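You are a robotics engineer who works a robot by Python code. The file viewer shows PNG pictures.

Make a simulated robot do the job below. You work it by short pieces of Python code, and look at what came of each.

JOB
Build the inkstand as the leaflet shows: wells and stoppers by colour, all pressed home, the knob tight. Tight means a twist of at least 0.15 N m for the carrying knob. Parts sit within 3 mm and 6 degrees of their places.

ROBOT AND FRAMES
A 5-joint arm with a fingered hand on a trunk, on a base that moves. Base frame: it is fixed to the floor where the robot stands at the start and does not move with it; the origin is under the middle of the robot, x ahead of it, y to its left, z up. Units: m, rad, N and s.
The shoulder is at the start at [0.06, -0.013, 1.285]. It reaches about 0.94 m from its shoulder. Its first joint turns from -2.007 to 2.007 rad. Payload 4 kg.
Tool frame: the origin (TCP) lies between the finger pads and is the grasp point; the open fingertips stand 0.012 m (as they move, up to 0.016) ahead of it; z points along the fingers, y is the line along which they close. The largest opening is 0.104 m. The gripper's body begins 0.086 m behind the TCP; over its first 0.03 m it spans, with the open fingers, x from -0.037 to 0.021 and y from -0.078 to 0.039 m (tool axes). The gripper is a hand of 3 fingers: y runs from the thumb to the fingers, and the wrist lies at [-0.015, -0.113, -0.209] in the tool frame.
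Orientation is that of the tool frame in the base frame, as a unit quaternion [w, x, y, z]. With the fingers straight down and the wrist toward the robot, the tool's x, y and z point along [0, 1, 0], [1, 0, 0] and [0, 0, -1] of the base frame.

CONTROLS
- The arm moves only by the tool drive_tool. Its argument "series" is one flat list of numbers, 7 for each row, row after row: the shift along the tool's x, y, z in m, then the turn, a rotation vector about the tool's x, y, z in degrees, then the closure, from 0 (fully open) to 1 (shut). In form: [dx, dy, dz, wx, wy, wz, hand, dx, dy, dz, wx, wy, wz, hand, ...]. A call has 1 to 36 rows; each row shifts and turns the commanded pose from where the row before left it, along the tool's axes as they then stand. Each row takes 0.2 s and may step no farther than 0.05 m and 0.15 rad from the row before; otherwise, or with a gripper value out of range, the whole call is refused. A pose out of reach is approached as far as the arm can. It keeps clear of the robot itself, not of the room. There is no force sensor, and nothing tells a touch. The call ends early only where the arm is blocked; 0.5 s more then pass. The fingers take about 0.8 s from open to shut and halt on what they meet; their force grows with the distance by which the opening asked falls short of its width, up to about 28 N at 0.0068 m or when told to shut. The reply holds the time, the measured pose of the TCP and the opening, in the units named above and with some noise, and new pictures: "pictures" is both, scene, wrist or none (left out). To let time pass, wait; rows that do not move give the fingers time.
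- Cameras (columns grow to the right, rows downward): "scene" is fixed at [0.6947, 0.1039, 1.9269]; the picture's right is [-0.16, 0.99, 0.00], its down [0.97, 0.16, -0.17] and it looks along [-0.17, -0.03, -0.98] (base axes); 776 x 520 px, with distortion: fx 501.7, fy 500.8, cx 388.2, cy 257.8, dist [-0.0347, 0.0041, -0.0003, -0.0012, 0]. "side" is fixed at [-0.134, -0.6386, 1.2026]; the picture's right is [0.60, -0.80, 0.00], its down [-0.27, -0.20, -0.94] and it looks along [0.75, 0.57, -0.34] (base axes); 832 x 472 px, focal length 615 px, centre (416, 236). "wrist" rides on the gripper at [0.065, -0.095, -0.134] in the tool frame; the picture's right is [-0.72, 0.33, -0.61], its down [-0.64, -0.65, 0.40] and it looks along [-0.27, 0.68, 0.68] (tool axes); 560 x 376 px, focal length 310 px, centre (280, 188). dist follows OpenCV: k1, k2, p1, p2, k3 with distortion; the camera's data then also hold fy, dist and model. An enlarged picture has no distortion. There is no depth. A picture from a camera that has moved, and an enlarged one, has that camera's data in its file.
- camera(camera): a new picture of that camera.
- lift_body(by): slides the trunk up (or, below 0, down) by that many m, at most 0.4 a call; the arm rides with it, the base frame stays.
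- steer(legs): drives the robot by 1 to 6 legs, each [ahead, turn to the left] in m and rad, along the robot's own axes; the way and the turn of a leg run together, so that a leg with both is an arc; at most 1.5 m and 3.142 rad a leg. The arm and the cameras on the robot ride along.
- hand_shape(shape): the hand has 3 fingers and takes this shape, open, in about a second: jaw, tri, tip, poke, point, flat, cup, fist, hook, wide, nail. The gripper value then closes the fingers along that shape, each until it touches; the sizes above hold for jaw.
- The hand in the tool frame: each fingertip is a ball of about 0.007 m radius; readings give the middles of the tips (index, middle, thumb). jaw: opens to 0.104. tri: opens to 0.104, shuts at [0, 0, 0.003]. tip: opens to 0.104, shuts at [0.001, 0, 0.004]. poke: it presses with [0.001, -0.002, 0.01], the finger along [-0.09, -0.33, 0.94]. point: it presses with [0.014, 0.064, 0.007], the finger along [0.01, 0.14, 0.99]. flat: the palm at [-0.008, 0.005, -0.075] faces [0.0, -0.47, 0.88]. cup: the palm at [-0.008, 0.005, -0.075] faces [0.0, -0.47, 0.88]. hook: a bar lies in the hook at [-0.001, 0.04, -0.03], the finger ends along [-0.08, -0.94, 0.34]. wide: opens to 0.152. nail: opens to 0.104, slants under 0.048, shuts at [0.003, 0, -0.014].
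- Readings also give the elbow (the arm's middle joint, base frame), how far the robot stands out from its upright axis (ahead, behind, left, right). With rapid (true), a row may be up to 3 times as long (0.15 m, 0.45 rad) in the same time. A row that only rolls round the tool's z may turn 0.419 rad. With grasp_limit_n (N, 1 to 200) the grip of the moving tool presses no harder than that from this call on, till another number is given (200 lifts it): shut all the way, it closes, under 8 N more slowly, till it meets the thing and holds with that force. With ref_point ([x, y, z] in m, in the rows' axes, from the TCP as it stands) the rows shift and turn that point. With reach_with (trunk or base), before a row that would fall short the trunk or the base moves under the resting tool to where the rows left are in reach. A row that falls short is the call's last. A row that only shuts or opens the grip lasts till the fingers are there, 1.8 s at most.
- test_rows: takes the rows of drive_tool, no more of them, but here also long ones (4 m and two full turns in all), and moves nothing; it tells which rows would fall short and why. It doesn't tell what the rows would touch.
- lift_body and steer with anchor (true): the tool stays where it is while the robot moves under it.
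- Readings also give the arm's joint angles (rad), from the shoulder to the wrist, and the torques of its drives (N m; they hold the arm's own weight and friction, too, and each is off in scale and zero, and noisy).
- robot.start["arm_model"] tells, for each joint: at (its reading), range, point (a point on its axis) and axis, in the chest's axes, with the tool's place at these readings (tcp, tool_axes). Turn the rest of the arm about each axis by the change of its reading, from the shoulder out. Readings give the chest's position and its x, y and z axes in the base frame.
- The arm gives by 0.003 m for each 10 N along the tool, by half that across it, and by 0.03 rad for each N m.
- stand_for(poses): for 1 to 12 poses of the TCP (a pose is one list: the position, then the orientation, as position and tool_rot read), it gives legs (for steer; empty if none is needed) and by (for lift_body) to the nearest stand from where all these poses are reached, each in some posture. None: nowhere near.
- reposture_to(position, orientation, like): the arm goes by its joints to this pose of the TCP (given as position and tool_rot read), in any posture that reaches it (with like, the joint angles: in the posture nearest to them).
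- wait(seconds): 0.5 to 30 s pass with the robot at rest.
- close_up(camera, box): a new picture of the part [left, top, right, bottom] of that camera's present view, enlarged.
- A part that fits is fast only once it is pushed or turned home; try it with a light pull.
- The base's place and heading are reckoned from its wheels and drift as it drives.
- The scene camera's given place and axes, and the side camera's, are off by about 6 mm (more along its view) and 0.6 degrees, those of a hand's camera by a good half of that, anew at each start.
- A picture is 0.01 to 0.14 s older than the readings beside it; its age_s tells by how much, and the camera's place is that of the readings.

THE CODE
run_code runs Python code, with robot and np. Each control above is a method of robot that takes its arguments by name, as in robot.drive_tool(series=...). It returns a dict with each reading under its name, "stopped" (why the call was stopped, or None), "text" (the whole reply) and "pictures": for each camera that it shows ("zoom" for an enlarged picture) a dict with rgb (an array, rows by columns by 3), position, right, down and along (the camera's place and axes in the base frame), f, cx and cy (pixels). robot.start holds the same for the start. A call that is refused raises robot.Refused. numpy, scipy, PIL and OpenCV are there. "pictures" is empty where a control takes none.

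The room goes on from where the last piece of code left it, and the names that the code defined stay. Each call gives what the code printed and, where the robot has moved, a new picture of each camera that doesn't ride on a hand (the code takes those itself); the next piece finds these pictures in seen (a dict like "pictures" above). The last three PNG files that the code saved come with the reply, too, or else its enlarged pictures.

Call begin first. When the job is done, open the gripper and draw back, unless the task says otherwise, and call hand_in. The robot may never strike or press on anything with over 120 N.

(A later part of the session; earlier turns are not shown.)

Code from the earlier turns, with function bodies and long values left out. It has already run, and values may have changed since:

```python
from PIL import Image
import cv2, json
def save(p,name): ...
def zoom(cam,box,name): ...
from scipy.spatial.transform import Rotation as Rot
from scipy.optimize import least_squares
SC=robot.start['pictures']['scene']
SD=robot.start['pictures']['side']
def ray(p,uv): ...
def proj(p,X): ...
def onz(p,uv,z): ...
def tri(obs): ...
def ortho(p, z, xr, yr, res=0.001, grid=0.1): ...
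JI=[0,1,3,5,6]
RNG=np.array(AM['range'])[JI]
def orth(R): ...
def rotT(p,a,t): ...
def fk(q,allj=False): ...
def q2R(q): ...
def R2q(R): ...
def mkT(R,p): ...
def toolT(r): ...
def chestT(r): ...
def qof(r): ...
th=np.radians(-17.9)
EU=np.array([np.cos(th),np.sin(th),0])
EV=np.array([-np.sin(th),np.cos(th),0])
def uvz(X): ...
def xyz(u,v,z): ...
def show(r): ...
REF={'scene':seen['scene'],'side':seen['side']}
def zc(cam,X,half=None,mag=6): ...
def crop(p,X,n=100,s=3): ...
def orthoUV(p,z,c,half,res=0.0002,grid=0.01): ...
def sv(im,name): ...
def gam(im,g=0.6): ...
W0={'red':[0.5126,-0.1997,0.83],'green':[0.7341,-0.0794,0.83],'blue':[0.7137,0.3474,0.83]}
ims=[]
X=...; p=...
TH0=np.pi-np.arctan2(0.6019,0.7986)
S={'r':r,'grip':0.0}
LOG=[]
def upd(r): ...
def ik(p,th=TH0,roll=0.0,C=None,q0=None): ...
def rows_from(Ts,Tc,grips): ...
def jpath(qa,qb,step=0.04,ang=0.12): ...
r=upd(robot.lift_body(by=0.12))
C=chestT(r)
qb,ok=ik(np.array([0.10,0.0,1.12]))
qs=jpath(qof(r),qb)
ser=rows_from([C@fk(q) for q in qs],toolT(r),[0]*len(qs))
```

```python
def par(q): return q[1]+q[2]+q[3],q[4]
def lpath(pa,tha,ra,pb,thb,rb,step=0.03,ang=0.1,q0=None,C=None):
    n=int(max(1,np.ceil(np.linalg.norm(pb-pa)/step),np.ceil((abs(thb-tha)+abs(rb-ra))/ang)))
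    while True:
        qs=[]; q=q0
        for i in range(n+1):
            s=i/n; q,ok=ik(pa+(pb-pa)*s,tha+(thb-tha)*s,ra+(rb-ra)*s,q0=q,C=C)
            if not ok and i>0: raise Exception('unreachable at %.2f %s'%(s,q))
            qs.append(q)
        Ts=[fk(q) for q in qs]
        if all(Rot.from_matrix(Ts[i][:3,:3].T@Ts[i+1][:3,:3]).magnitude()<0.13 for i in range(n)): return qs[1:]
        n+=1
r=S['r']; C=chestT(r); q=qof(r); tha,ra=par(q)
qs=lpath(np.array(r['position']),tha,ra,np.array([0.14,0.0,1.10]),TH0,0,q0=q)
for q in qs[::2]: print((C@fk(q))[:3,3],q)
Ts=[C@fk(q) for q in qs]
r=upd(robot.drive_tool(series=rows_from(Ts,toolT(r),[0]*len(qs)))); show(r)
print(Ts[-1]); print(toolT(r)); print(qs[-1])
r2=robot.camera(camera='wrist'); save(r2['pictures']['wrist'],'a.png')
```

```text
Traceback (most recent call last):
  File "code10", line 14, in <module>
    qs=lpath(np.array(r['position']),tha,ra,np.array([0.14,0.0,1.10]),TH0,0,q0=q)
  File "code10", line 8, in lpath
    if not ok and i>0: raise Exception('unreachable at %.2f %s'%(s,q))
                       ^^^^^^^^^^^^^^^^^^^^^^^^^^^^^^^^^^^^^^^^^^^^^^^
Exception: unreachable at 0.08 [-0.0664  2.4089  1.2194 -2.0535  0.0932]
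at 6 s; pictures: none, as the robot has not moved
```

```python
r=S['r']; C=chestT(r); q=qof(r)
qm=np.array([-0.06,2.27,1.25,-1.70,0.08])
qs=jpath(q,qm); tha,ra=par(qm)
qs+=lpath((C@fk(qm))[:3,3],tha,ra,np.array([0.14,0.0,1.10]),TH0,0,q0=qm)
for q in qs[::2]: print((C@fk(q))[:3,3],q)
Ts=[C@fk(q) for q in qs]
r=upd(robot.drive_tool(series=rows_from(Ts,toolT(r),[0]*len(qs)))); show(r)
print(Ts[-1]); print(toolT(r)); print(qs[-1])
r2=robot.camera(camera='wrist'); save(r2['pictures']['wrist'],'a.png')
```

```text
[0.0331 0.0276 0.7285] [-0.068   2.4847  1.024  -1.9033  0.094 ]
[0.0732 0.0275 0.7249] [-0.06  2.27  1.25 -1.7   0.08]
[0.0835 0.0233 0.7826] [-0.0476  2.0115  1.6117 -1.6993  0.0677]
[0.0938 0.0191 0.8403] [-0.0359  1.7716  1.8859 -1.6296  0.0554]
[0.104  0.0148 0.898 ] [-0.0247  1.5281  2.1006 -1.4968  0.0431]
[0.1143 0.0106 0.9557] [-0.0142  1.2719  2.2605 -1.2966  0.0308]
[0.1246 0.0064 1.0134] [-0.0041  1.0062  2.3611 -1.0276  0.0185]
[0.1349 0.0021 1.0711] [ 0.0054  0.7506  2.3962 -0.703   0.0062]
t 10.0 stop None p [0.1383, -0.0021, 1.1003] q [0.001, 0.706, 0.708, -0.002] gap 0.1036 J [ 0.017  0.632  2.395 -0.531 -0.005] base [-0.3389, -0.0171, 0.016] chest [-0.3438, -0.0176, 1.4062] tq [  1.38 -13.23  -2.55  -0.65  -0.01]
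[[-0.0041  1.     -0.0001  0.14  ]
 [ 1.      0.0041 -0.0001 -0.    ]
 [-0.0001 -0.0001 -1.      1.1   ]
 [ 0.      0.      0.      1.    ]]
[[-0.0028  1.     -0.0014  0.1383]
 [ 1.      0.0028 -0.0042 -0.0021]
 [-0.0042 -0.0014 -1.      1.1003]
 [ 0.      0.      0.      1.    ]]
[ 0.01    0.636   2.3885 -0.5289  0.    ]
at 10 s; pictures: scene, side, a.png
```

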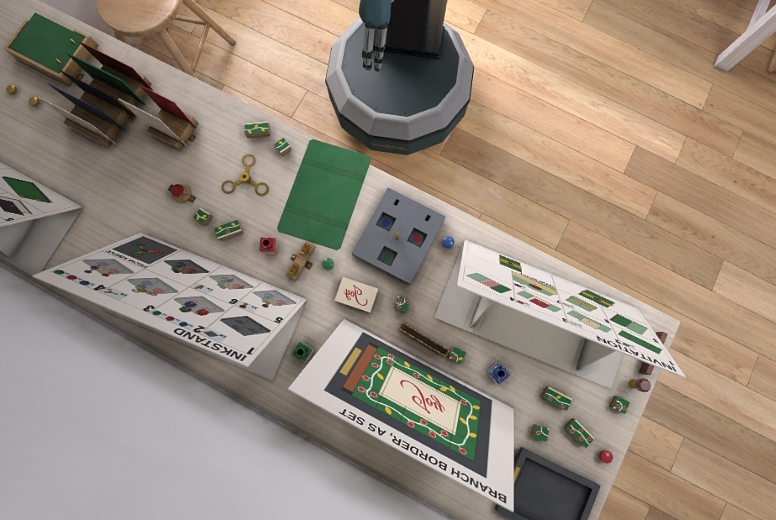

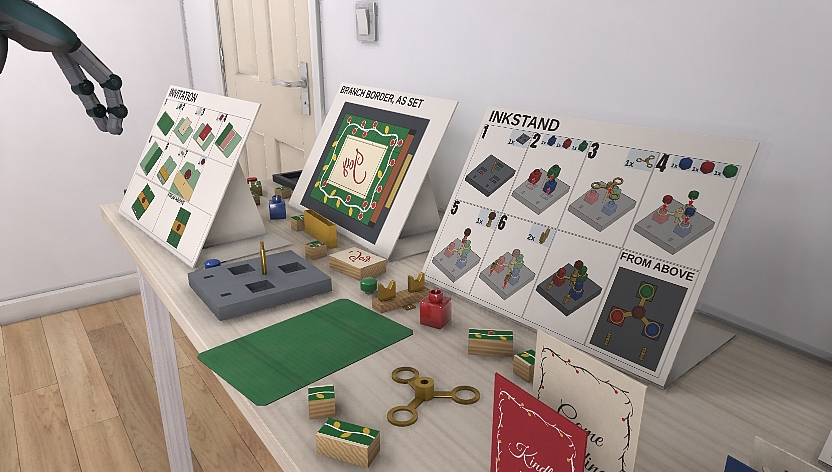

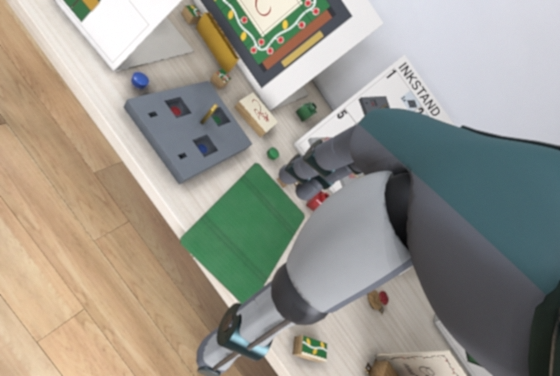

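```python
def wrap(a): return (a+np.pi)%(2*np.pi)-np.pi
def basepose(r=None):
    r=r or S['r']; C=chestT(r); return np.array([C[0,3],C[1,3],np.arctan2(C[1,0],C[0,0])])
def baseUV(r=None):
    b=basepose(r); w=uvz(np.array([b[0],b[1],0])); return np.array([w[0],w[1],np.degrees(wrap(b[2]-th))])
def steer(legs):
    r=upd(robot.steer(legs=[[float(a),float(b)] for a,b in legs]))
    if r['stopped']: print('STOPPED',r['stopped'],r['text']); raise Exception('steer stopped')
    return r
def face(hd):
    d=wrap(np.radians(hd-baseUV()[2]))
    if abs(d)>0.004: steer([[0,d]])
def drive_to(u,v,back=False):
    b=baseUV(); d=np.hypot(u-b[0],v-b[1]); hd=np.degrees(np.arctan2(v-b[1],u-b[0]))
    face(hd+(180 if back else 0)); b=baseUV()
    d=(u-b[0])*np.cos(np.radians(b[2]))+(v-b[1])*np.sin(np.radians(b[2]))
    steer([[d,0]]); print('base',baseUV())
r=upd(robot.lift_body(by=0.06)); print(baseUV())
drive_to(-0.28,0.21); drive_to(-0.03,0.21); face(0); show(S['r']); print(baseUV())
r2=robot.camera(camera='wrist'); save(r2['pictures']['wrist'],'a.png')
```

```text
[-0.3232 -0.1212 18.7079]
base [-0.2764  0.2071 81.9422]
base [-0.0269  0.2086  1.0361]
t 24.0 stop None p [0.4981, 0.066, 1.16] q [0.0, 0.813, 0.583, -0.002] gap 0.1036 J [ 0.017  0.627  2.396 -0.525 -0.007] base [0.0383, 0.2098, -0.31] chest [0.0372, 0.2072, 1.464] tq [  0.44 -13.06  -2.27  -0.74   0.01]
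[-0.0283  0.2086 -0.0276]
at 24 s; pictures: scene, side, a.png
```

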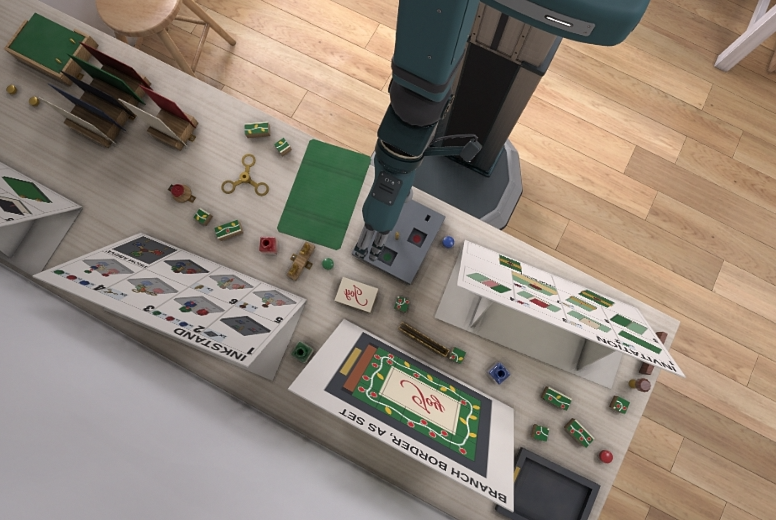

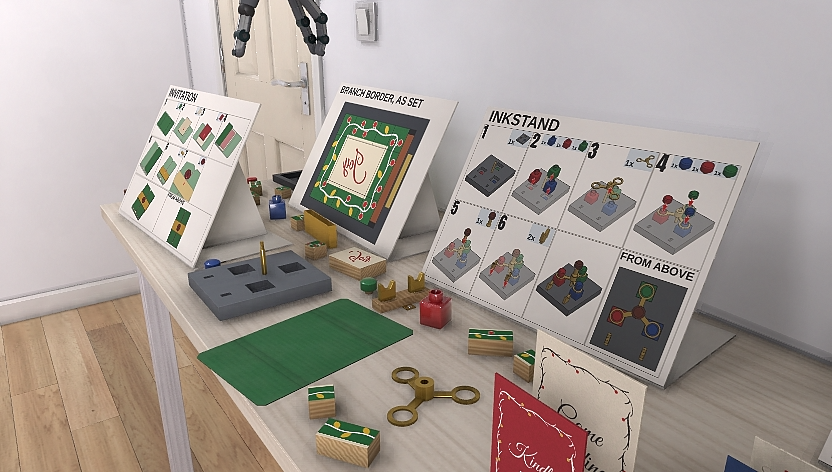

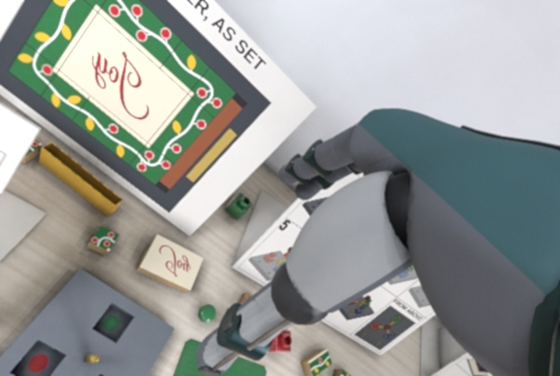

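```python
def run_rows(Ts,grips,Tc=None,pictures='none',**kw):
    Tc=toolT(S['r']) if Tc is None else Tc
    ser=rows_from(Ts,Tc,grips)
    if pictures!='none': kw['pictures']=pictures
    for i in range(0,len(ser),7*36):
        r=upd(robot.drive_tool(series=ser[i:i+7*36],**kw))
        if r['stopped']:
            print('STOPPED:',r['stopped'],'|',r['text'][:300]); break
    S['grip']=grips[-1]
    return r
def move(p,thb=None,roll=None,step=0.03,ang=0.1,grip=None,hold=0,**kw):
    r=S['r']; C=chestT(r); q=qof(r); tha,ra=par(q)
    thb=S.get('th',TH0) if thb is None else thb; roll=S.get('roll',0.) if roll is None else roll
    qs=lpath(np.array(r['position']),tha,ra,np.array(p,float),thb,roll,step=step,ang=ang,q0=q)
    Ts=[C@fk(q) for q in qs]; Ts+= [Ts[-1]]*hold
    S['th']=thb; S['roll']=roll
    g=S['grip'] if grip is None else grip
    r=run_rows(Ts,[g]*len(Ts),**kw)
    S['err']=np.append(np.array(r['position'])-p,np.degrees(Rot.from_matrix(q2R(r['tool_rot'])@Ts[-1][:3,:3].T).as_rotvec()))
    return r
def grip(g,n=1,**kw):
    r=upd(robot.drive_tool(series=[0,0,0,0,0,0,float(g)]*n,**kw)); S['grip']=g; return r
def tips(r=None):
    r=r or S['r']; T=toolT(r); return np.array(r['fingertips'])@T[:3,:3].T+T[:3,3]
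def mark(p,Xs,col=(255,0,0),rad=3,im=None):
    im=np.ascontiguousarray(np.asarray(p['rgb']).astype(np.uint8)).copy() if im is None else im
    for u,v in np.atleast_2d(proj(p,np.array(Xs))): cv2.circle(im,(int(round(u)),int(round(v))),rad,col,1)
    return im
move(xyz(0.40,0.10,1.12)); print(S['err'])
upd(robot.lift_body(by=-0.10))
move(xyz(0.40,0.10,0.93)); print(S['err'])
move(xyz(0.40,0.10,0.93)); print(S['err']); show(S['r'])
ims=[]
X=np.array(S['r']['position'])+[0,0,0.06]
for g in [0,0.5,0.67,0.8]:
    r=grip(g); print(g,r['finger_gap'],r['fingertips']); p=zc('side',X,mag=3); ims.append(mark(p,tips())[:,166:666])
sv(np.vstack([np.hstack(ims[:2]),np.hstack(ims[2:])]),'a.png')
p=zc('scene',S['r']['position'],mag=3); sv(mark(p,tips()),'b.png')
r2=robot.camera(camera='wrist'); p=r2['pictures']['wrist']; sv(mark(p,tips()),'c.png')
```

```text
[-0.0008  0.0004  0.0007 -0.3197 -0.138  -0.1889]
[-0.0017  0.0007 -0.0023 -0.2115  0.1541  0.0106]
[-0.0003 -0.0002  0.0002  0.0578  0.1611  0.1238]
t 29.8 stop None p [0.4111, -0.028, 0.9302] q [-0.001, 0.893, 0.45, -0.001] gap 0.1036 J [ 0.326  1.068  2.304 -0.874 -0.002] base [0.0383, 0.2098, -0.31] chest [0.0366, 0.2083, 1.3635] tq [  0.55 -15.27   0.19  -0.62   0.05]
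0 0.1036 [[0.0059, 0.0583, 0.0026], [-0.0106, 0.0585, 0.0044], [0.0004, -0.0588, 0.0024]]
0.5 0.05 [[0.0057, 0.0316, 0.0038], [-0.0112, 0.0324, 0.0035], [-0.0003, -0.0333, 0.0029]]
0.67 0.0306 [[0.0054, 0.0234, 0.004], [-0.0113, 0.0226, 0.0042], [0.0009, -0.0212, 0.0031]]
0.8 0.0207 [[0.0061, 0.0162, 0.0035], [-0.0109, 0.0181, 0.0039], [-0.0002, -0.0159, 0.0023]]
at 34 s; pictures: scene, side, a.png, b.png, c.png
```

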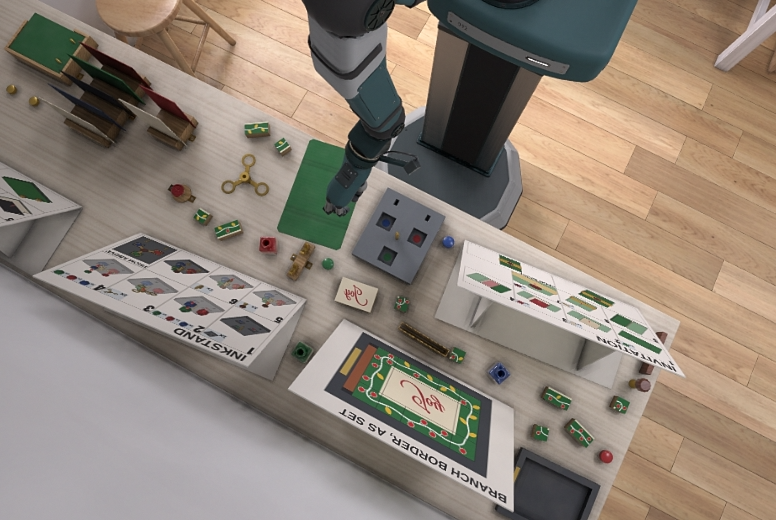

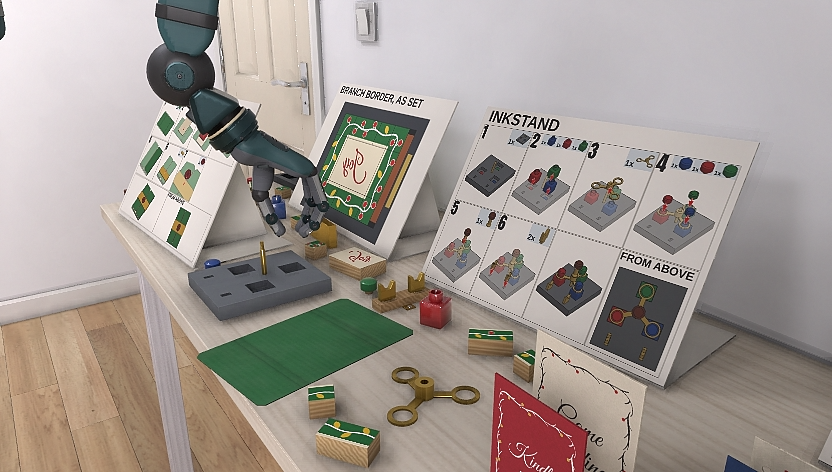

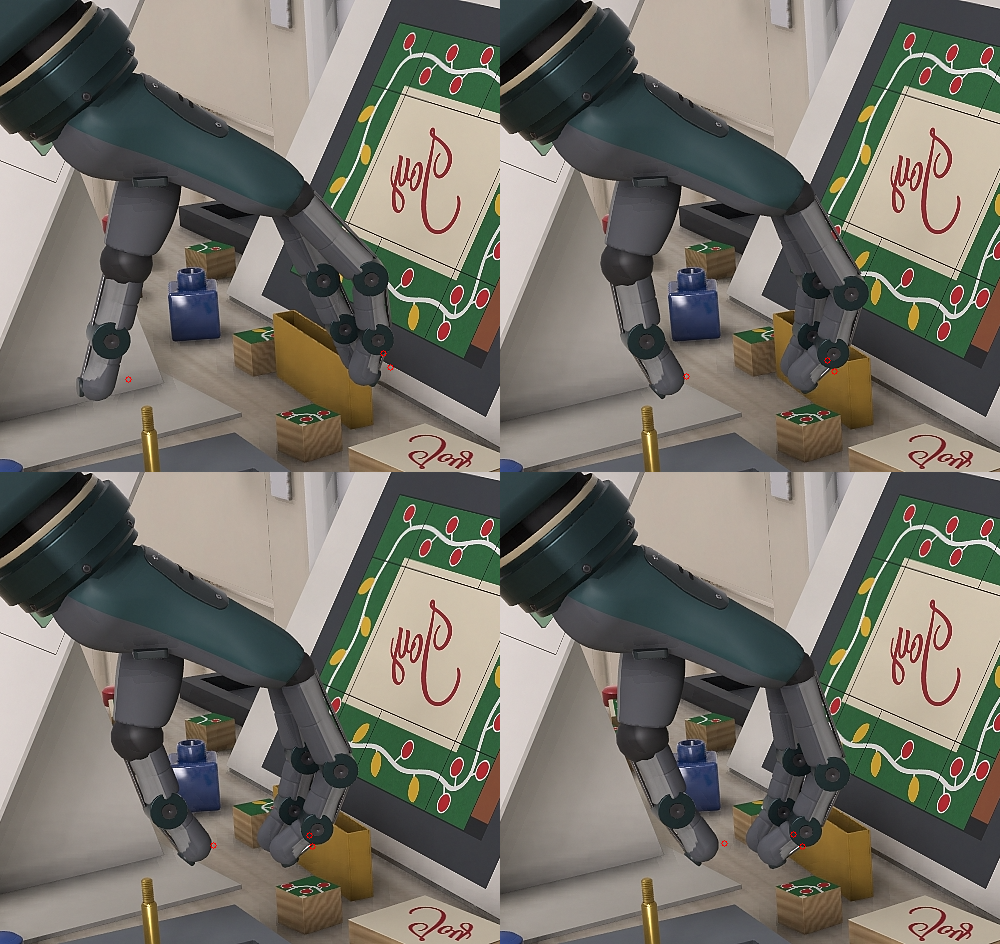

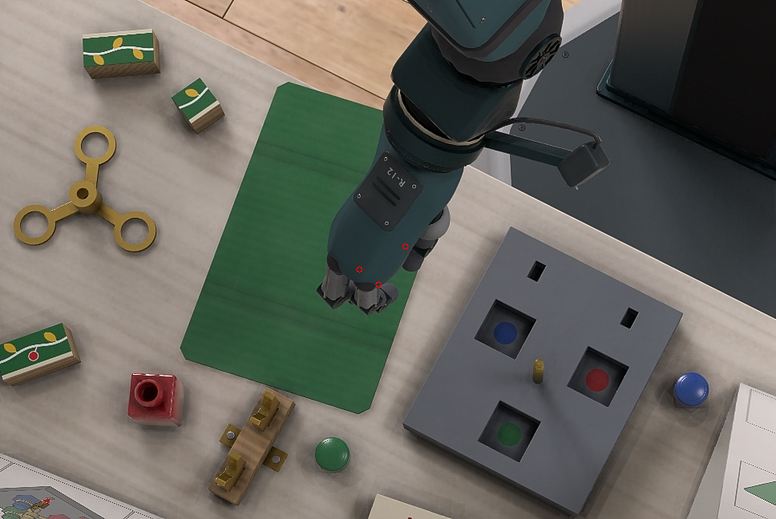

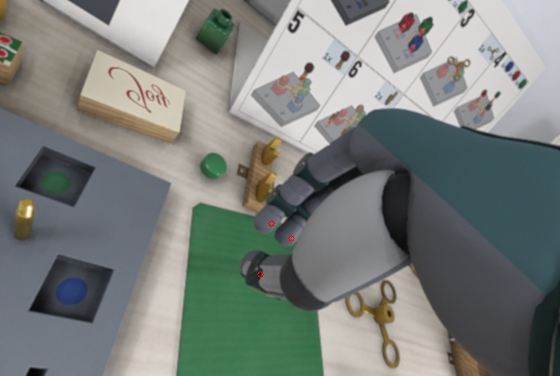

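```python
pw=r2['pictures']['wrist']
def camT(p): return mkT(orth(np.array([p['right'],p['down'],p['along']]).T),p['position'])
HE0=np.linalg.inv(toolT(r2))@camT(pw); print(HE0)
def wcam(T,HE=None,f=309.8,cx=280.,cy=188.):
    Tc=T@(HE0 if HE is None else HE)
    return {'position':Tc[:3,3],'right':Tc[:3,0],'down':Tc[:3,1],'along':Tc[:3,2],'f':f,'cx':cx,'cy':cy}
def aim(X,thb,roll,dist,px=(130,200)):
    C=chestT(S['r']); p=np.array(X)+[0,0,0.12]
    for i in range(8):
        q,ok=ik(p,thb,roll); o,d=ray(wcam(C@fk(q)),px); p=p+(X-(o+d*dist))
    return p,q,ok,o
PC=xyz(0.395,0.22,0.816)
plans=[]
for dth,roll,dist in [(0,0,0.29),(0,0,0.38),(0,25,0.30),(0,-25,0.30),(20,0,0.30),(20,35,0.32),(20,-35,0.32),(-12,0,0.32),(35,0,0.33)]:
    p,q,ok,o=aim(PC,TH0+np.radians(dth),np.radians(roll),dist); T,ps=fk(q,True); C=chestT(S['r'])
    print(dth,roll,dist,'tcp',uvz(p),ok,'cam',uvz(o),'wrist',uvz((C@np.append(ps[3],1))[:3]),q); plans.append((p,TH0+np.radians(dth),np.radians(roll),ok))
r3=robot.close_up(camera='wrist',box=[0,130,200,264]); print(r3.keys()); save(r3['pictures']['zoom'],'a.png'); print({k:v for k,v in r3['pictures']['zoom'].items() if k!='rgb'})
```

```text
Traceback (most recent call last):
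  File "code14", line 3, in <module>
    HE0=np.linalg.inv(toolT(r2))@camT(pw); print(HE0)
                      ~~~~~^^^^
  File "code6", line 20, in toolT
    def toolT(r): return mkT(q2R(r['tool_rot']),r['position'])
                                 ~^^^^^^^^^^^^
KeyError: 'tool_rot'
at 34 s; pictures: none, as the robot has not moved
```

```python
print(r2.keys())
HE0=np.linalg.inv(toolT(S['r']))@camT(pw); print(HE0)
def wcam(T,HE=None,f=309.8,cx=280.,cy=188.):
    Tc=T@(HE0 if HE is None else HE)
    return {'position':Tc[:3,3],'right':Tc[:3,0],'down':Tc[:3,1],'along':Tc[:3,2],'f':f,'cx':cx,'cy':cy}
def aim(X,thb,roll,dist,px=(130,200)):
    C=chestT(S['r']); p=np.array(X)+[0,0,0.12]
    for i in range(8):
        q,ok=ik(p,thb,roll); o,d=ray(wcam(C@fk(q)),px); p=p+(X-(o+d*dist))
    return p,q,ok,o
PC=xyz(0.395,0.22,0.816)
plans=[]
for dth,roll,dist in [(0,0,0.29),(0,0,0.38),(0,25,0.30),(0,-25,0.30),(20,0,0.30),(20,35,0.32),(20,-35,0.32),(-12,0,0.32),(35,0,0.33)]:
    p,q,ok,o=aim(PC,TH0+np.radians(dth),np.radians(roll),dist); T,ps=fk(q,True); C=chestT(S['r'])
    print(dth,roll,dist,'tcp',uvz(p),ok,'cam',uvz(o),'wrist',uvz((C@np.append(ps[3],1))[:3]),q); plans.append((p,TH0+np.radians(dth),np.radians(roll),ok))
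r3=robot.close_up(camera='wrist',box=[0,130,200,264]); print(r3.keys()); save(r3['pictures']['zoom'],'a.png'); print({k:v for k,v in r3['pictures']['zoom'].items() if k!='rgb'})
```

```text
dict_keys(['stopped', 'text', 'taken', 'pictures'])
[[-0.7188 -0.6405 -0.2702  0.0655]
 [ 0.3273 -0.6548  0.6813 -0.0942]
 [-0.6133  0.4013  0.6803 -0.1341]
 [ 0.      0.      0.      1.    ]]
0 0 0.29 tcp [0.342  0.151  0.9409] True cam [0.2655 0.2365 1.075 ] wrist [0.2281 0.1624 1.1501] [ 0.2331  1.0897  2.4863 -1.0802  0.    ]
0 0 0.38 tcp [0.3011 0.1572 1.0212] False cam [0.2256 0.2437 1.1553] wrist [0.1873 0.1701 1.2305] [ 0.2453  0.8145  2.749  -1.0678  0.    ]
0 25 0.3 tcp [0.2993 0.1532 0.9268] True cam [0.2478 0.2296 1.0772] wrist [0.1751 0.1629 1.1302] [ 0.3107  1.2448  2.5369 -1.2859  0.4363]
0 -25 0.3 tcp [0.3726 0.1703 0.9674] True cam [0.2634 0.2444 1.0845] wrist [0.2624 0.1837 1.1785] [ 0.1102  0.9555  2.4763 -0.9361 -0.4363]
20 0 0.3 tcp [0.3843 0.1404 0.9554] True cam [0.3581 0.2141 1.1137] wrist [0.3467 0.1338 1.1909] [ 0.2344  0.8986  2.2469 -0.3007  0.    ]
20 35 0.32 tcp [0.3188 0.1446 0.959 ] True cam [0.328  0.1948 1.1279] wrist [0.2613 0.1298 1.19  ] [ 0.3319  0.9058  2.4708 -0.5318  0.6109]
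20 -35 0.32 tcp [0.4343 0.1817 0.9861] True cam [0.3576 0.2424 1.133 ] wrist [0.4018 0.1912 1.2222] [ 0.0488  0.828   2.1455 -0.1287 -0.6109]
-12 0 0.32 tcp [0.2988 0.1601 0.9542] False cam [0.1975 0.252  1.0657] wrist [0.145  0.1817 1.1352] [ 0.2372  1.3073  2.6037 -1.6247  0.    ]
35 0 0.33 tcp [0.4227 0.1296 0.9782] True cam [0.438  0.1933 1.1421] wrist [0.4454 0.1085 1.2148] [0.2385 0.9042 1.9485 0.254  0.    ]
dict_keys(['stopped', 'text', '2.80 times; it has an f, cx and cy of its own', 'pictures'])
{'position': array([0.3747, 0.0806, 1.0644]), 'right': array([-0.1646, -0.7725,  0.6133]), 'down': array([-0.9073, -0.1252, -0.4013]), 'along': array([ 0.3868, -0.6225, -0.6803]), 'f': 867.5, 'cx': 784.0, 'cy': 162.8, 'age_s': 0.123}
at 34 s; pictures: a.png
```

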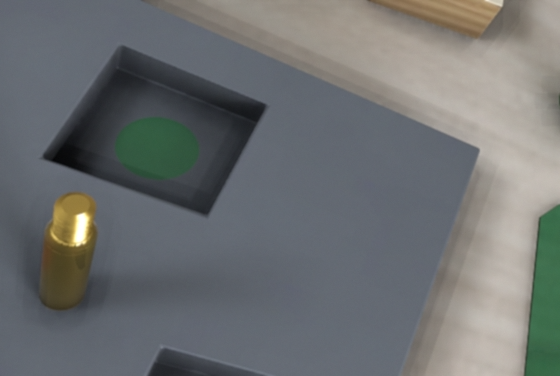

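```python
upd(robot.lift_body(by=0.10))
def wz(box=None):
    if box is None: p=robot.camera(camera='wrist')['pictures']['wrist']
    else: p=robot.close_up(camera='wrist',box=[float(b) for b in box])['pictures']['zoom']
    p=dict(p); p['T']=toolT(S['r']); p['Tc']=camT(p); return p
def settle(): return upd(robot.wait(seconds=0.5))
CAL=[]
for dth,roll,dist in [(0,0,0.29),(0,25,0.30),(20,35,0.32),(20,0,0.27),(35,0,0.33),(20,-35,0.30),(0,-25,0.28),(-10,0,0.29),(0,0,0.36)]:
    p,q,ok,o=aim(PC,TH0+np.radians(dth),np.radians(roll),dist)
    if not ok or p[2]<0.92: print('skip',dth,roll,q,p); continue
    r=move(p,TH0+np.radians(dth),np.radians(roll)); 
    if r['stopped']: break
    settle(); print(dth,roll,S['err'])
    CAL.append(wz([0,95,320,310]))
ims=[c['rgb'] for c in CAL]
while len(ims)%3: ims.append(ims[-1]*0)
sv(cv2.resize(np.vstack([np.hstack(ims[i:i+3]) for i in range(0,len(ims),3)]).astype(np.uint8),None,fx=0.7,fy=0.7,interpolation=cv2.INTER_AREA),'a.png')
for c in CAL: D=np.linalg.inv(c['T'])@c['Tc']; print(D[:3,3],np.degrees(Rot.from_matrix(HE0[:3,:3].T@D[:3,:3]).as_rotvec()))
```

```text
0 0 [-0.0003 -0.0004  0.0012  0.2044  0.1118 -0.0221]
0 25 [ 0.0003  0.0009 -0.0006 -0.1809 -0.0769  0.3119]
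20 35 [ 0.003  -0.0001  0.0013  0.3591  0.0853 -0.474 ]
20 0 [-0.0008 -0.0001 -0.0002 -0.1525 -0.2518  0.0157]
35 0 [ 0.0008 -0.0005 -0.      0.1356  0.1339 -0.0002]
20 -35 [-0.0003 -0.0011 -0.0015  0.0051  0.1309 -0.0282]
0 -25 [ 0.0021  0.0009 -0.0007  0.0062 -0.054   0.1232]
-10 0 [-0.0024  0.0001  0.0026 -0.4884 -0.3056  0.0852]
0 0 [-0.002   0.0003 -0.0025  0.0168 -0.2537 -0.1428]
[ 0.067  -0.0936 -0.1341] [ 0.1803  0.0326 -0.0363]
[ 0.0656 -0.0937 -0.1335] [0.1504 0.1357 0.1089]
[ 0.0643 -0.094  -0.1339] [ 0.2807  0.1103 -0.0188]
[ 0.0636 -0.0952 -0.1331] [ 0.1927  0.0696 -0.0253]
[ 0.0663 -0.0959 -0.1352] [0.2657 0.1677 0.0194]
[ 0.0654 -0.0952 -0.134 ] [ 0.1488  0.0795 -0.0763]
[ 0.0644 -0.0954 -0.1351] [0.2627 0.0674 0.0411]
[ 0.0659 -0.0937 -0.1336] [0.2649 0.1189 0.1353]
[ 0.0658 -0.0938 -0.1344] [0.1079 0.0884 0.0735]
at 55 s; pictures: scene, side, a.png
```

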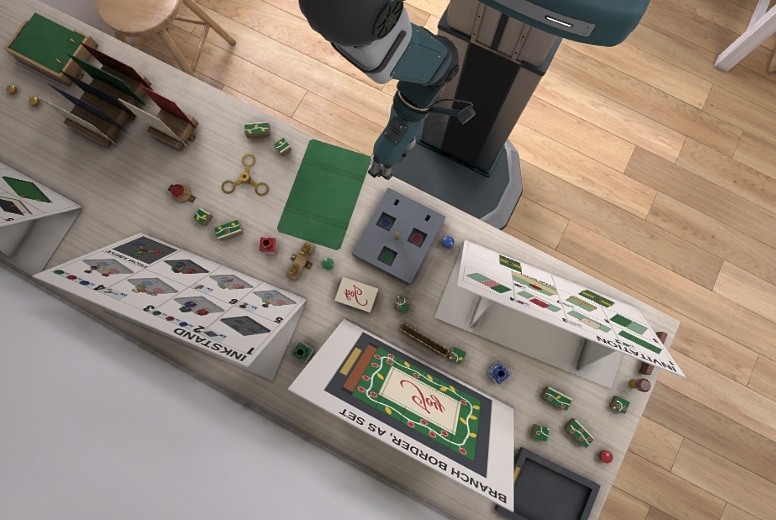

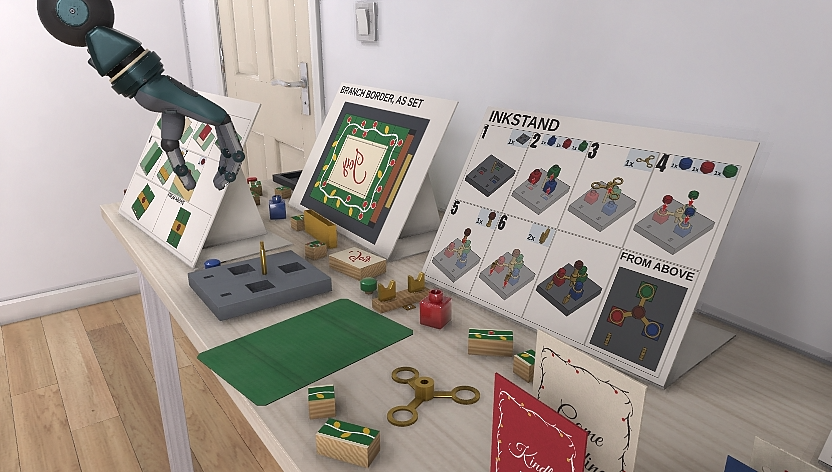

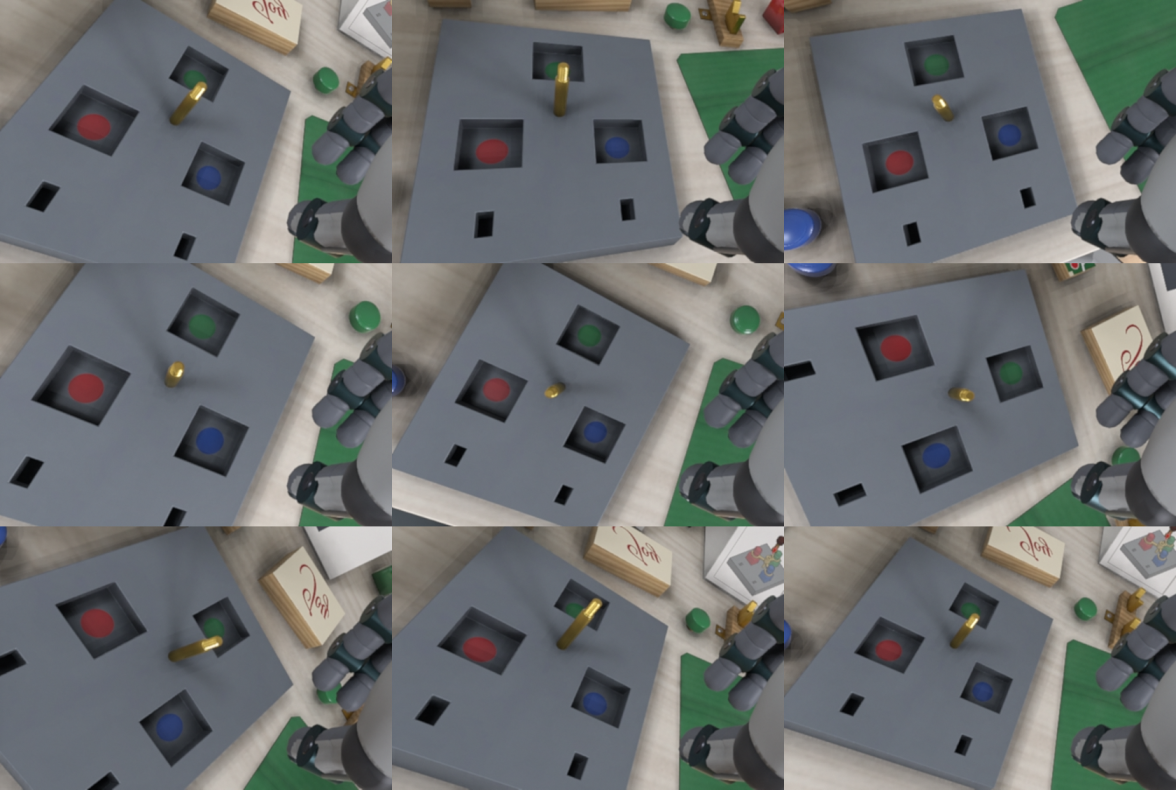

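```python
from scipy.ndimage import map_coordinates, gaussian_filter
def rect(cu,cv,hu,hv,z=0):
    c=[(cu-hu,cv-hv,z),(cu+hu,cv-hv,z),(cu+hu,cv+hv,z),(cu-hu,cv+hv,z)]
    return [(np.array(c[i]),np.array(c[(i+1)%4])) for i in range(4)]
PK={'green':(0.046,0.0),'red':(-0.023,0.03984),'blue':(-0.023,-0.03984)}
SL={'L':(-0.075,0.04),'R':(-0.075,-0.04)}
def plate_model(hp=0.0177,hs=(0.0073,0.0043),su=-0.075,svv=0.04,outer=(-0.0975,0.078,0.075),pk=('green','red','blue'),slots=('L','R'),use_outer=True):
    E=[]
    for k in pk: E+=[(a,b,-1,8) for a,b in rect(*PK[k],hp,hp)]
    for k in slots: E+=[(a,b,-1,3) for a,b in rect(su,svv*(1 if k=='L' else -1),*hs)]
    if use_outer: E+=[(a,b,0,16) for a,b in rect((outer[0]+outer[1])/2,0,(outer[1]-outer[0])/2,outer[2])]
    return E
def samples(E):
    P=[];D=[];pol=[]
    for a,b,s,n in E:
        for t in np.linspace(0.15,0.85,n): P.append(a+(b-a)*t); D.append((b-a)/np.linalg.norm(b-a)); pol.append(s)
    return np.array(P),np.array(D),np.array(pol)
def xf(T,P): return np.atleast_2d(P)@T[:3,:3].T+T[:3,3]
def pose6(x): return mkT(Rot.from_rotvec(x[3:6]).as_matrix(),x[:3])
def pose4(x): return mkT(Rot.from_rotvec([0,0,x[3]]).as_matrix(),x[:3])
def withT(p,Tc):
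    q=dict(p); q['position']=Tc[:3,3]; q['right']=Tc[:3,0]; q['down']=Tc[:3,1]; q['along']=Tc[:3,2]; return q
def find_edges(p,T,P,D,pol,w,thr=2.0,img=None):
    # returns idx, measured image points, normals. pol -1: darker to the inside (left of direction, seen from above)
    if img is None: img=np.log(gaussian_filter(np.asarray(p['rgb'],float).mean(2),0.8)+15)*100
    X=xf(T,P); uv=np.atleast_2d(proj(p,X)); t=np.atleast_2d(proj(p,xf(T,P+D*1e-3)))-uv; t/=np.linalg.norm(t,axis=1)[:,None]
    n=np.stack([t[:,1],-t[:,0]],1)   # inside
    s=np.arange(-w-1,w+1.01,0.25); idx=[];M=[]
    H,Wd=img.shape[:2]
    for i in range(len(P)):
        if not(w+3<uv[i,0]<Wd-w-3 and w+3<uv[i,1]<H-w-3): continue
        pr=0
        for o in(-1.5,0,1.5):
            c=uv[i]+o*t[i]+s[:,None]*n[i]
            pr=pr+(map_coordinates(img,[c[:,1]-PXO,c[:,0]-PXO],order=1) if img.ndim==2 else np.stack([map_coordinates(img[...,k],[c[:,1]-PXO,c[:,0]-PXO],order=1) for k in range(img.shape[2])],1))/3
        g=(pr[4:]-pr[:-4]); ss=s[2:-2]
        g=np.linalg.norm(g,axis=1) if g.ndim==2 else (np.abs(g) if pol[i]==0 else g*pol[i])
        k=np.argmax(g*np.exp(-0.5*(ss/(1.3*w))**2))
        while 0<k<len(g)-1 and max(g[k-1],g[k+1])>g[k]: k=k+1 if g[k+1]>g[k-1] else k-1
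        if k==0 or k==len(g)-1 or g[k]<thr: continue
        lo=max(k-4,0); hi=min(k+5,len(g)); ww=np.clip(g[lo:hi]-0.6*g[k],0,None)
        idx.append(i); M.append(uv[i]+n[i]*(ww@ss[lo:hi]/ww.sum()))
    idx=np.array(idx,int)
    return idx,np.array(M).reshape(-1,2),n[idx]
PXO=0.5
def fit_obj(ps,E,x0,ws=(14,8,4,2.5),posef=pose4,prior=None,imgs=None,thr=2.0):
    P,D,pol=samples(E); x=np.array(x0,float)
    for w in ws:
        obs=[find_edges(p,posef(x),P,D,pol,w,thr,None if imgs is None else imgs[i]) for i,p in enumerate(ps)]
        def f(x):
            T=posef(x); rr=[((np.atleast_2d(proj(p,xf(T,P[i])))-M)*n).sum(1) for p,(i,M,n) in zip(ps,obs) if len(i)]
            if prior is not None: rr.append((x-np.array(x0))/np.array(prior))
            return np.concatenate(rr)
        s=least_squares(f,x,loss='cauchy',f_scale=max(w/4,0.5),x_scale=1e-3); x=s.x
    return x,np.median(np.abs(s.fun)),sum(len(o[0]) for o in obs),obs
def draw(p,T,E,im=None,col=(255,255,0),sc=1):
    if im is None:
        im=np.ascontiguousarray(np.asarray(p['rgb']).astype(np.uint8)).copy()
        if sc!=1: im=cv2.resize(im,None,fx=sc,fy=sc,interpolation=cv2.INTER_CUBIC)
    for e in E:
        a,b=(proj(p,xf(T,np.array([e[0],e[1]])))*sc-0.5)*16
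        if np.abs(a).max()<1e5 and np.abs(b).max()<1e5: cv2.line(im,(int(a[0]),int(a[1])),(int(b[0]),int(b[1])),col,1,cv2.LINE_AA,4)
    return im
def grid(ims,n,sc=1):
    ims=[np.asarray(i).astype(np.uint8) for i in ims]
    H=max(i.shape[0] for i in ims); W=max(i.shape[1] for i in ims)
    ims=[np.pad(i,((0,H-i.shape[0]),(0,W-i.shape[1]),(0,0))) for i in ims]
    while len(ims)%n: ims.append(ims[-1]*0)
    im=np.vstack([np.hstack(ims[i:i+n]) for i in range(0,len(ims),n)])
    return im if sc==1 else cv2.resize(im,None,fx=sc,fy=sc,interpolation=cv2.INTER_AREA)
EP=plate_model()
x0=np.append(xyz(0.405,0.22,0.816),th-np.radians(0.7))
sv(grid([draw(c,pose4(x0),EP) for c in CAL],3,0.7),'a.png')
```

```text
at 55 s; pictures: a.png
```

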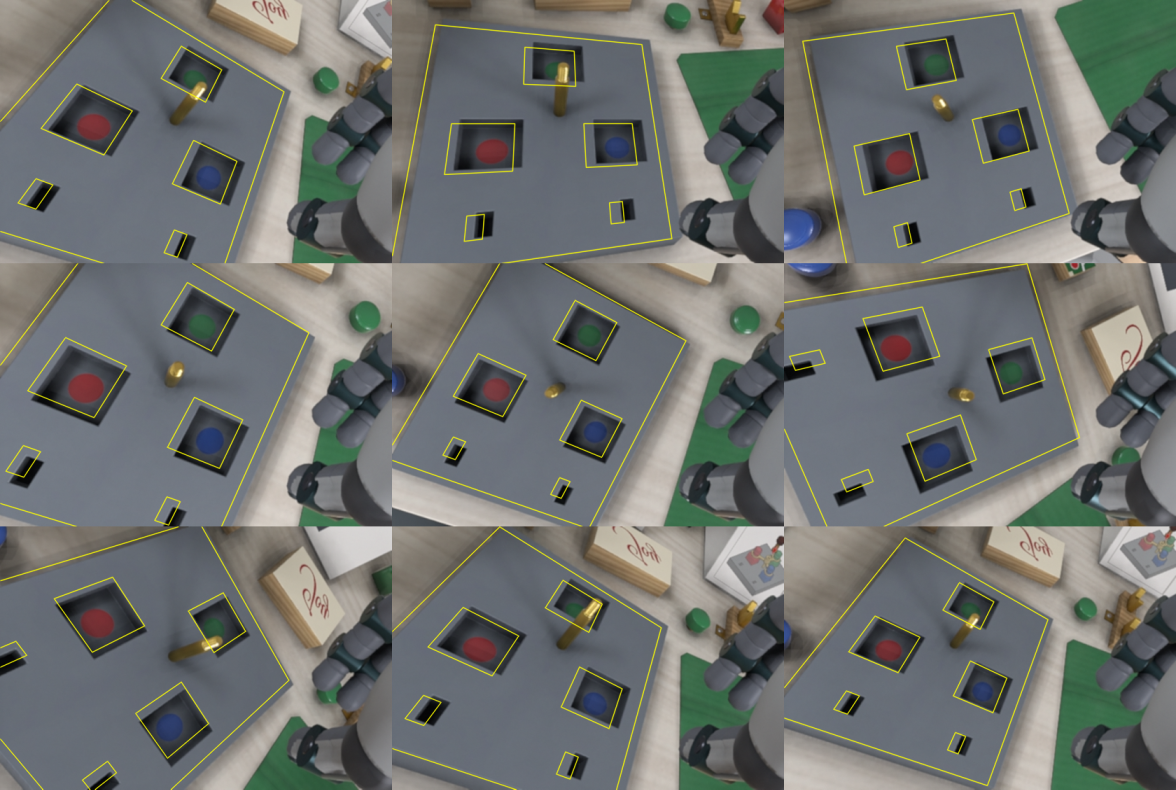

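```python
fits=[];ims=[]
for c in CAL:
    x6=np.array([*x0[:3],0,0,x0[3]])
    x,e,n,obs=fit_obj([c],EP,x0,ws=(18,12,6))
    x,e,n,obs=fit_obj([c],EP,[*x[:3],0,0,x[3]],ws=(5,3,2),posef=pose6)
    fits.append((x,obs[0])); print(uvz(x[:3]),np.degrees(x[3:]),round(e,2),n); ims.append(draw(c,pose6(x),EP))
sv(grid(ims,3,0.7),'a.png')
P_,D_,pol_=samples(EP)
def solveHE(key,base):
    def f(y):
        Tp=pose4(y[:4]); H=base@pose6(y[4:10]); out=[]
        for c,(x,(i,M,n)) in zip(CAL,fits):
            Pm=samples(plate_model(hp=y[11],outer=(y[12],y[13],y[14])))[0]*y[10]
            out.append(((proj(withT(c,c[key]@H),xf(Tp,Pm[i]))-M)*n).sum(1))
        return np.concatenate(out)
    s=least_squares(f,np.r_[x0,np.zeros(6),1,0.0177,-0.0975,0.078,0.075],loss='cauchy',f_scale=1.5,x_scale=1e-3)
    y=s.x; print(key,'plate',uvz(y[:3]),np.degrees(y[3]-th),'dHE',y[4:7],np.degrees(y[7:10]),'shape',y[10:],'med',np.median(abs(s.fun))); return y
yA=solveHE('Tc',np.eye(4)); yB=solveHE('T',HE0)
```

```text
[0.4038 0.2159 0.822 ] [ -0.1329  -0.5217 -18.4267] 0.31 161
[0.4042 0.2146 0.8231] [ -0.3529  -0.4868 -18.627 ] 0.35 172
[0.404  0.2136 0.8224] [ -0.8191  -0.6891 -18.4848] 0.4 168
[0.4015 0.2153 0.8212] [ -0.2936  -0.1572 -18.3202] 0.43 144
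[0.4031 0.216  0.8221] [ -0.33     0.6009 -18.2984] 0.53 175
[0.3993 0.2146 0.8217] [  1.7277  -0.5087 -18.2449] 0.35 157
[0.4014 0.2161 0.8222] [  0.4436  -0.5046 -18.2728] 0.28 147
[0.404  0.2161 0.8223] [  0.2203  -0.5411 -18.4096] 0.32 165
[0.4034 0.2162 0.822 ] [  0.3289  -0.8741 -18.221 ] 0.38 179
Tc plate [0.4003 0.2125 0.8239] -1.2471649616753089 dHE [ 0.0035  0.0003 -0.0057] [-0.7216  0.247   0.3069] shape [ 1.017   0.0174 -0.0979  0.0781  0.0745] med 0.6751349170394298
T plate [0.4017 0.213  0.8221] -0.4688852001007832 dHE [ 0.0031  0.0024 -0.001 ] [ 0.1679  0.0049 -0.0479] shape [ 1.0099  0.0174 -0.0979  0.0781  0.0745] med 0.5825390077697168
at 55 s; pictures: a.png
```

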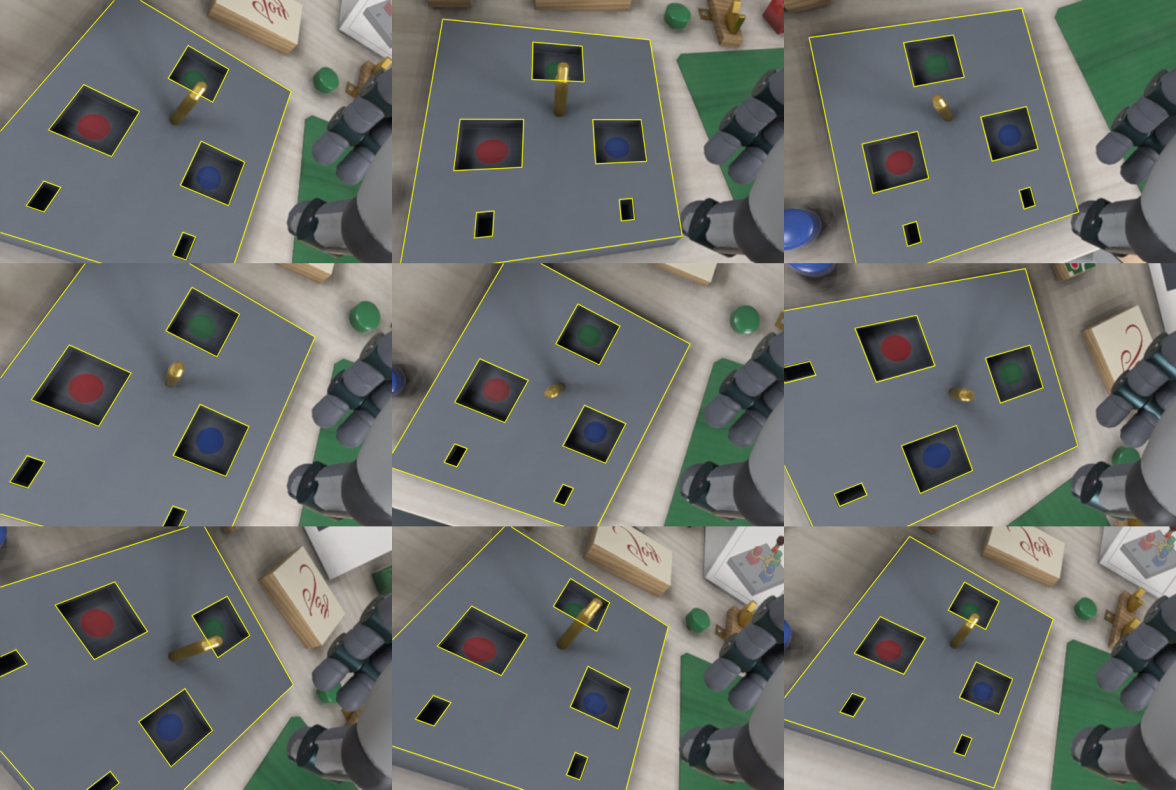

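```python
def lin(p,s=0.8): 
    g=gaussian_filter(np.asarray(p['rgb'],float).mean(2),s); return g
EP=plate_model(hp=0.0177,outer=(-0.098,0.078,0.075)); P_,D_,pol_=samples(EP)
fits2=[]
for c,(x,_) in zip(CAL,fits):
    x,e,n,obs=fit_obj([c],EP,x,ws=(3,2),posef=pose6,imgs=[lin(c)],thr=1.5); fits2.append((x,obs[0])); print(round(e,2),n,end=' | ')
Ds=[np.linalg.inv(c['T'])@c['Tc'] for c in CAL]
HEn=mkT(Rot.from_matrix([D[:3,:3] for D in Ds]).mean().as_matrix(),np.mean([D[:3,3] for D in Ds],0)); print(HEn)
def solve2(key,sp=0.0006,sr=0.002):
    def f(y):
        Tp=pose4(y[:4]); H=HEn@pose6(y[4:10]); out=[y[4:7]/0.004,y[7:10]/0.006]
        for k,(c,(x,(i,M,n))) in enumerate(zip(CAL,fits2)):
            d=y[11+6*k:17+6*k]; T=(c['T'] if key=='T' else c['Tc']@np.linalg.inv(HEn))@pose6(d)
            Pm=samples(plate_model(hp=y[10],outer=(-0.098,0.078,0.075)))[0]
            rr=((proj(withT(c,T@H),xf(Tp,Pm[i]))-M)*n).sum(1)
            out+= [np.sign(rr)*np.sqrt(np.log1p((rr/0.7)**2))*0.7,d[:3]/sp,d[3:]/sr]
        return np.concatenate(out)
    s=least_squares(f,np.r_[yB[:4],np.zeros(6),0.0177,np.zeros(6*len(CAL))],x_scale=1e-3,max_nfev=60); y=s.x
    cov=np.linalg.inv(s.jac.T@s.jac)
    print(key,'plate',uvz(y[:3]),np.degrees(y[3]-th),'HE pos',(HEn@pose6(y[4:10]))[:3,3],'rot',np.degrees(y[7:10]),y[10],'sd',np.sqrt(np.diag(cov))[:10]); print(np.std(y[11:].reshape(-1,6),0)); return y
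yT=solve2('T'); yC=solve2('Tc')
zsc=zc('scene',PC,mag=5); zsd=zc('side',PC,mag=5)
ims=[]
for p in (zsc,zsd):
    xi=x0.copy()
    if p is zsd: xi[:3]+=[0,0,0.004]
    ims.append(draw(p,pose4(xi),EP))
sv(grid(ims,1),'a.png')
```

```text
0.22 167 | 0.28 174 | 0.2 177 | 0.25 148 | 0.24 181 | 0.24 162 | 0.21 147 | 0.25 169 | 0.28 181 | [[-0.7187 -0.6412 -0.2691  0.0654]
 [ 0.3259 -0.6524  0.6842 -0.0945]
 [-0.6143  0.404   0.6778 -0.1341]
 [ 0.      0.      0.      1.    ]]
T plate [0.401  0.2131 0.8223] -0.6516114974988807 HE pos [ 0.0635 -0.0934 -0.1348] rot [-0.4468 -0.138  -0.1345] 0.017610767759910065 sd [0.0005 0.0005 0.0009 0.0039 0.0007 0.0006 0.0009 0.0025 0.0018 0.0031]
[0.0006 0.0003 0.0003 0.0005 0.0008 0.0011]
Tc plate [0.4008 0.2125 0.8239] -0.5825889646784526 HE pos [ 0.0626 -0.0939 -0.1363] rot [-0.3848 -0.1666 -0.1689] 0.01761124875963371 sd [0.0005 0.0005 0.0009 0.0039 0.0007 0.0006 0.0009 0.0025 0.0018 0.0031]
[0.0004 0.0004 0.0004 0.0007 0.0008 0.001 ]
at 55 s; pictures: a.png
```

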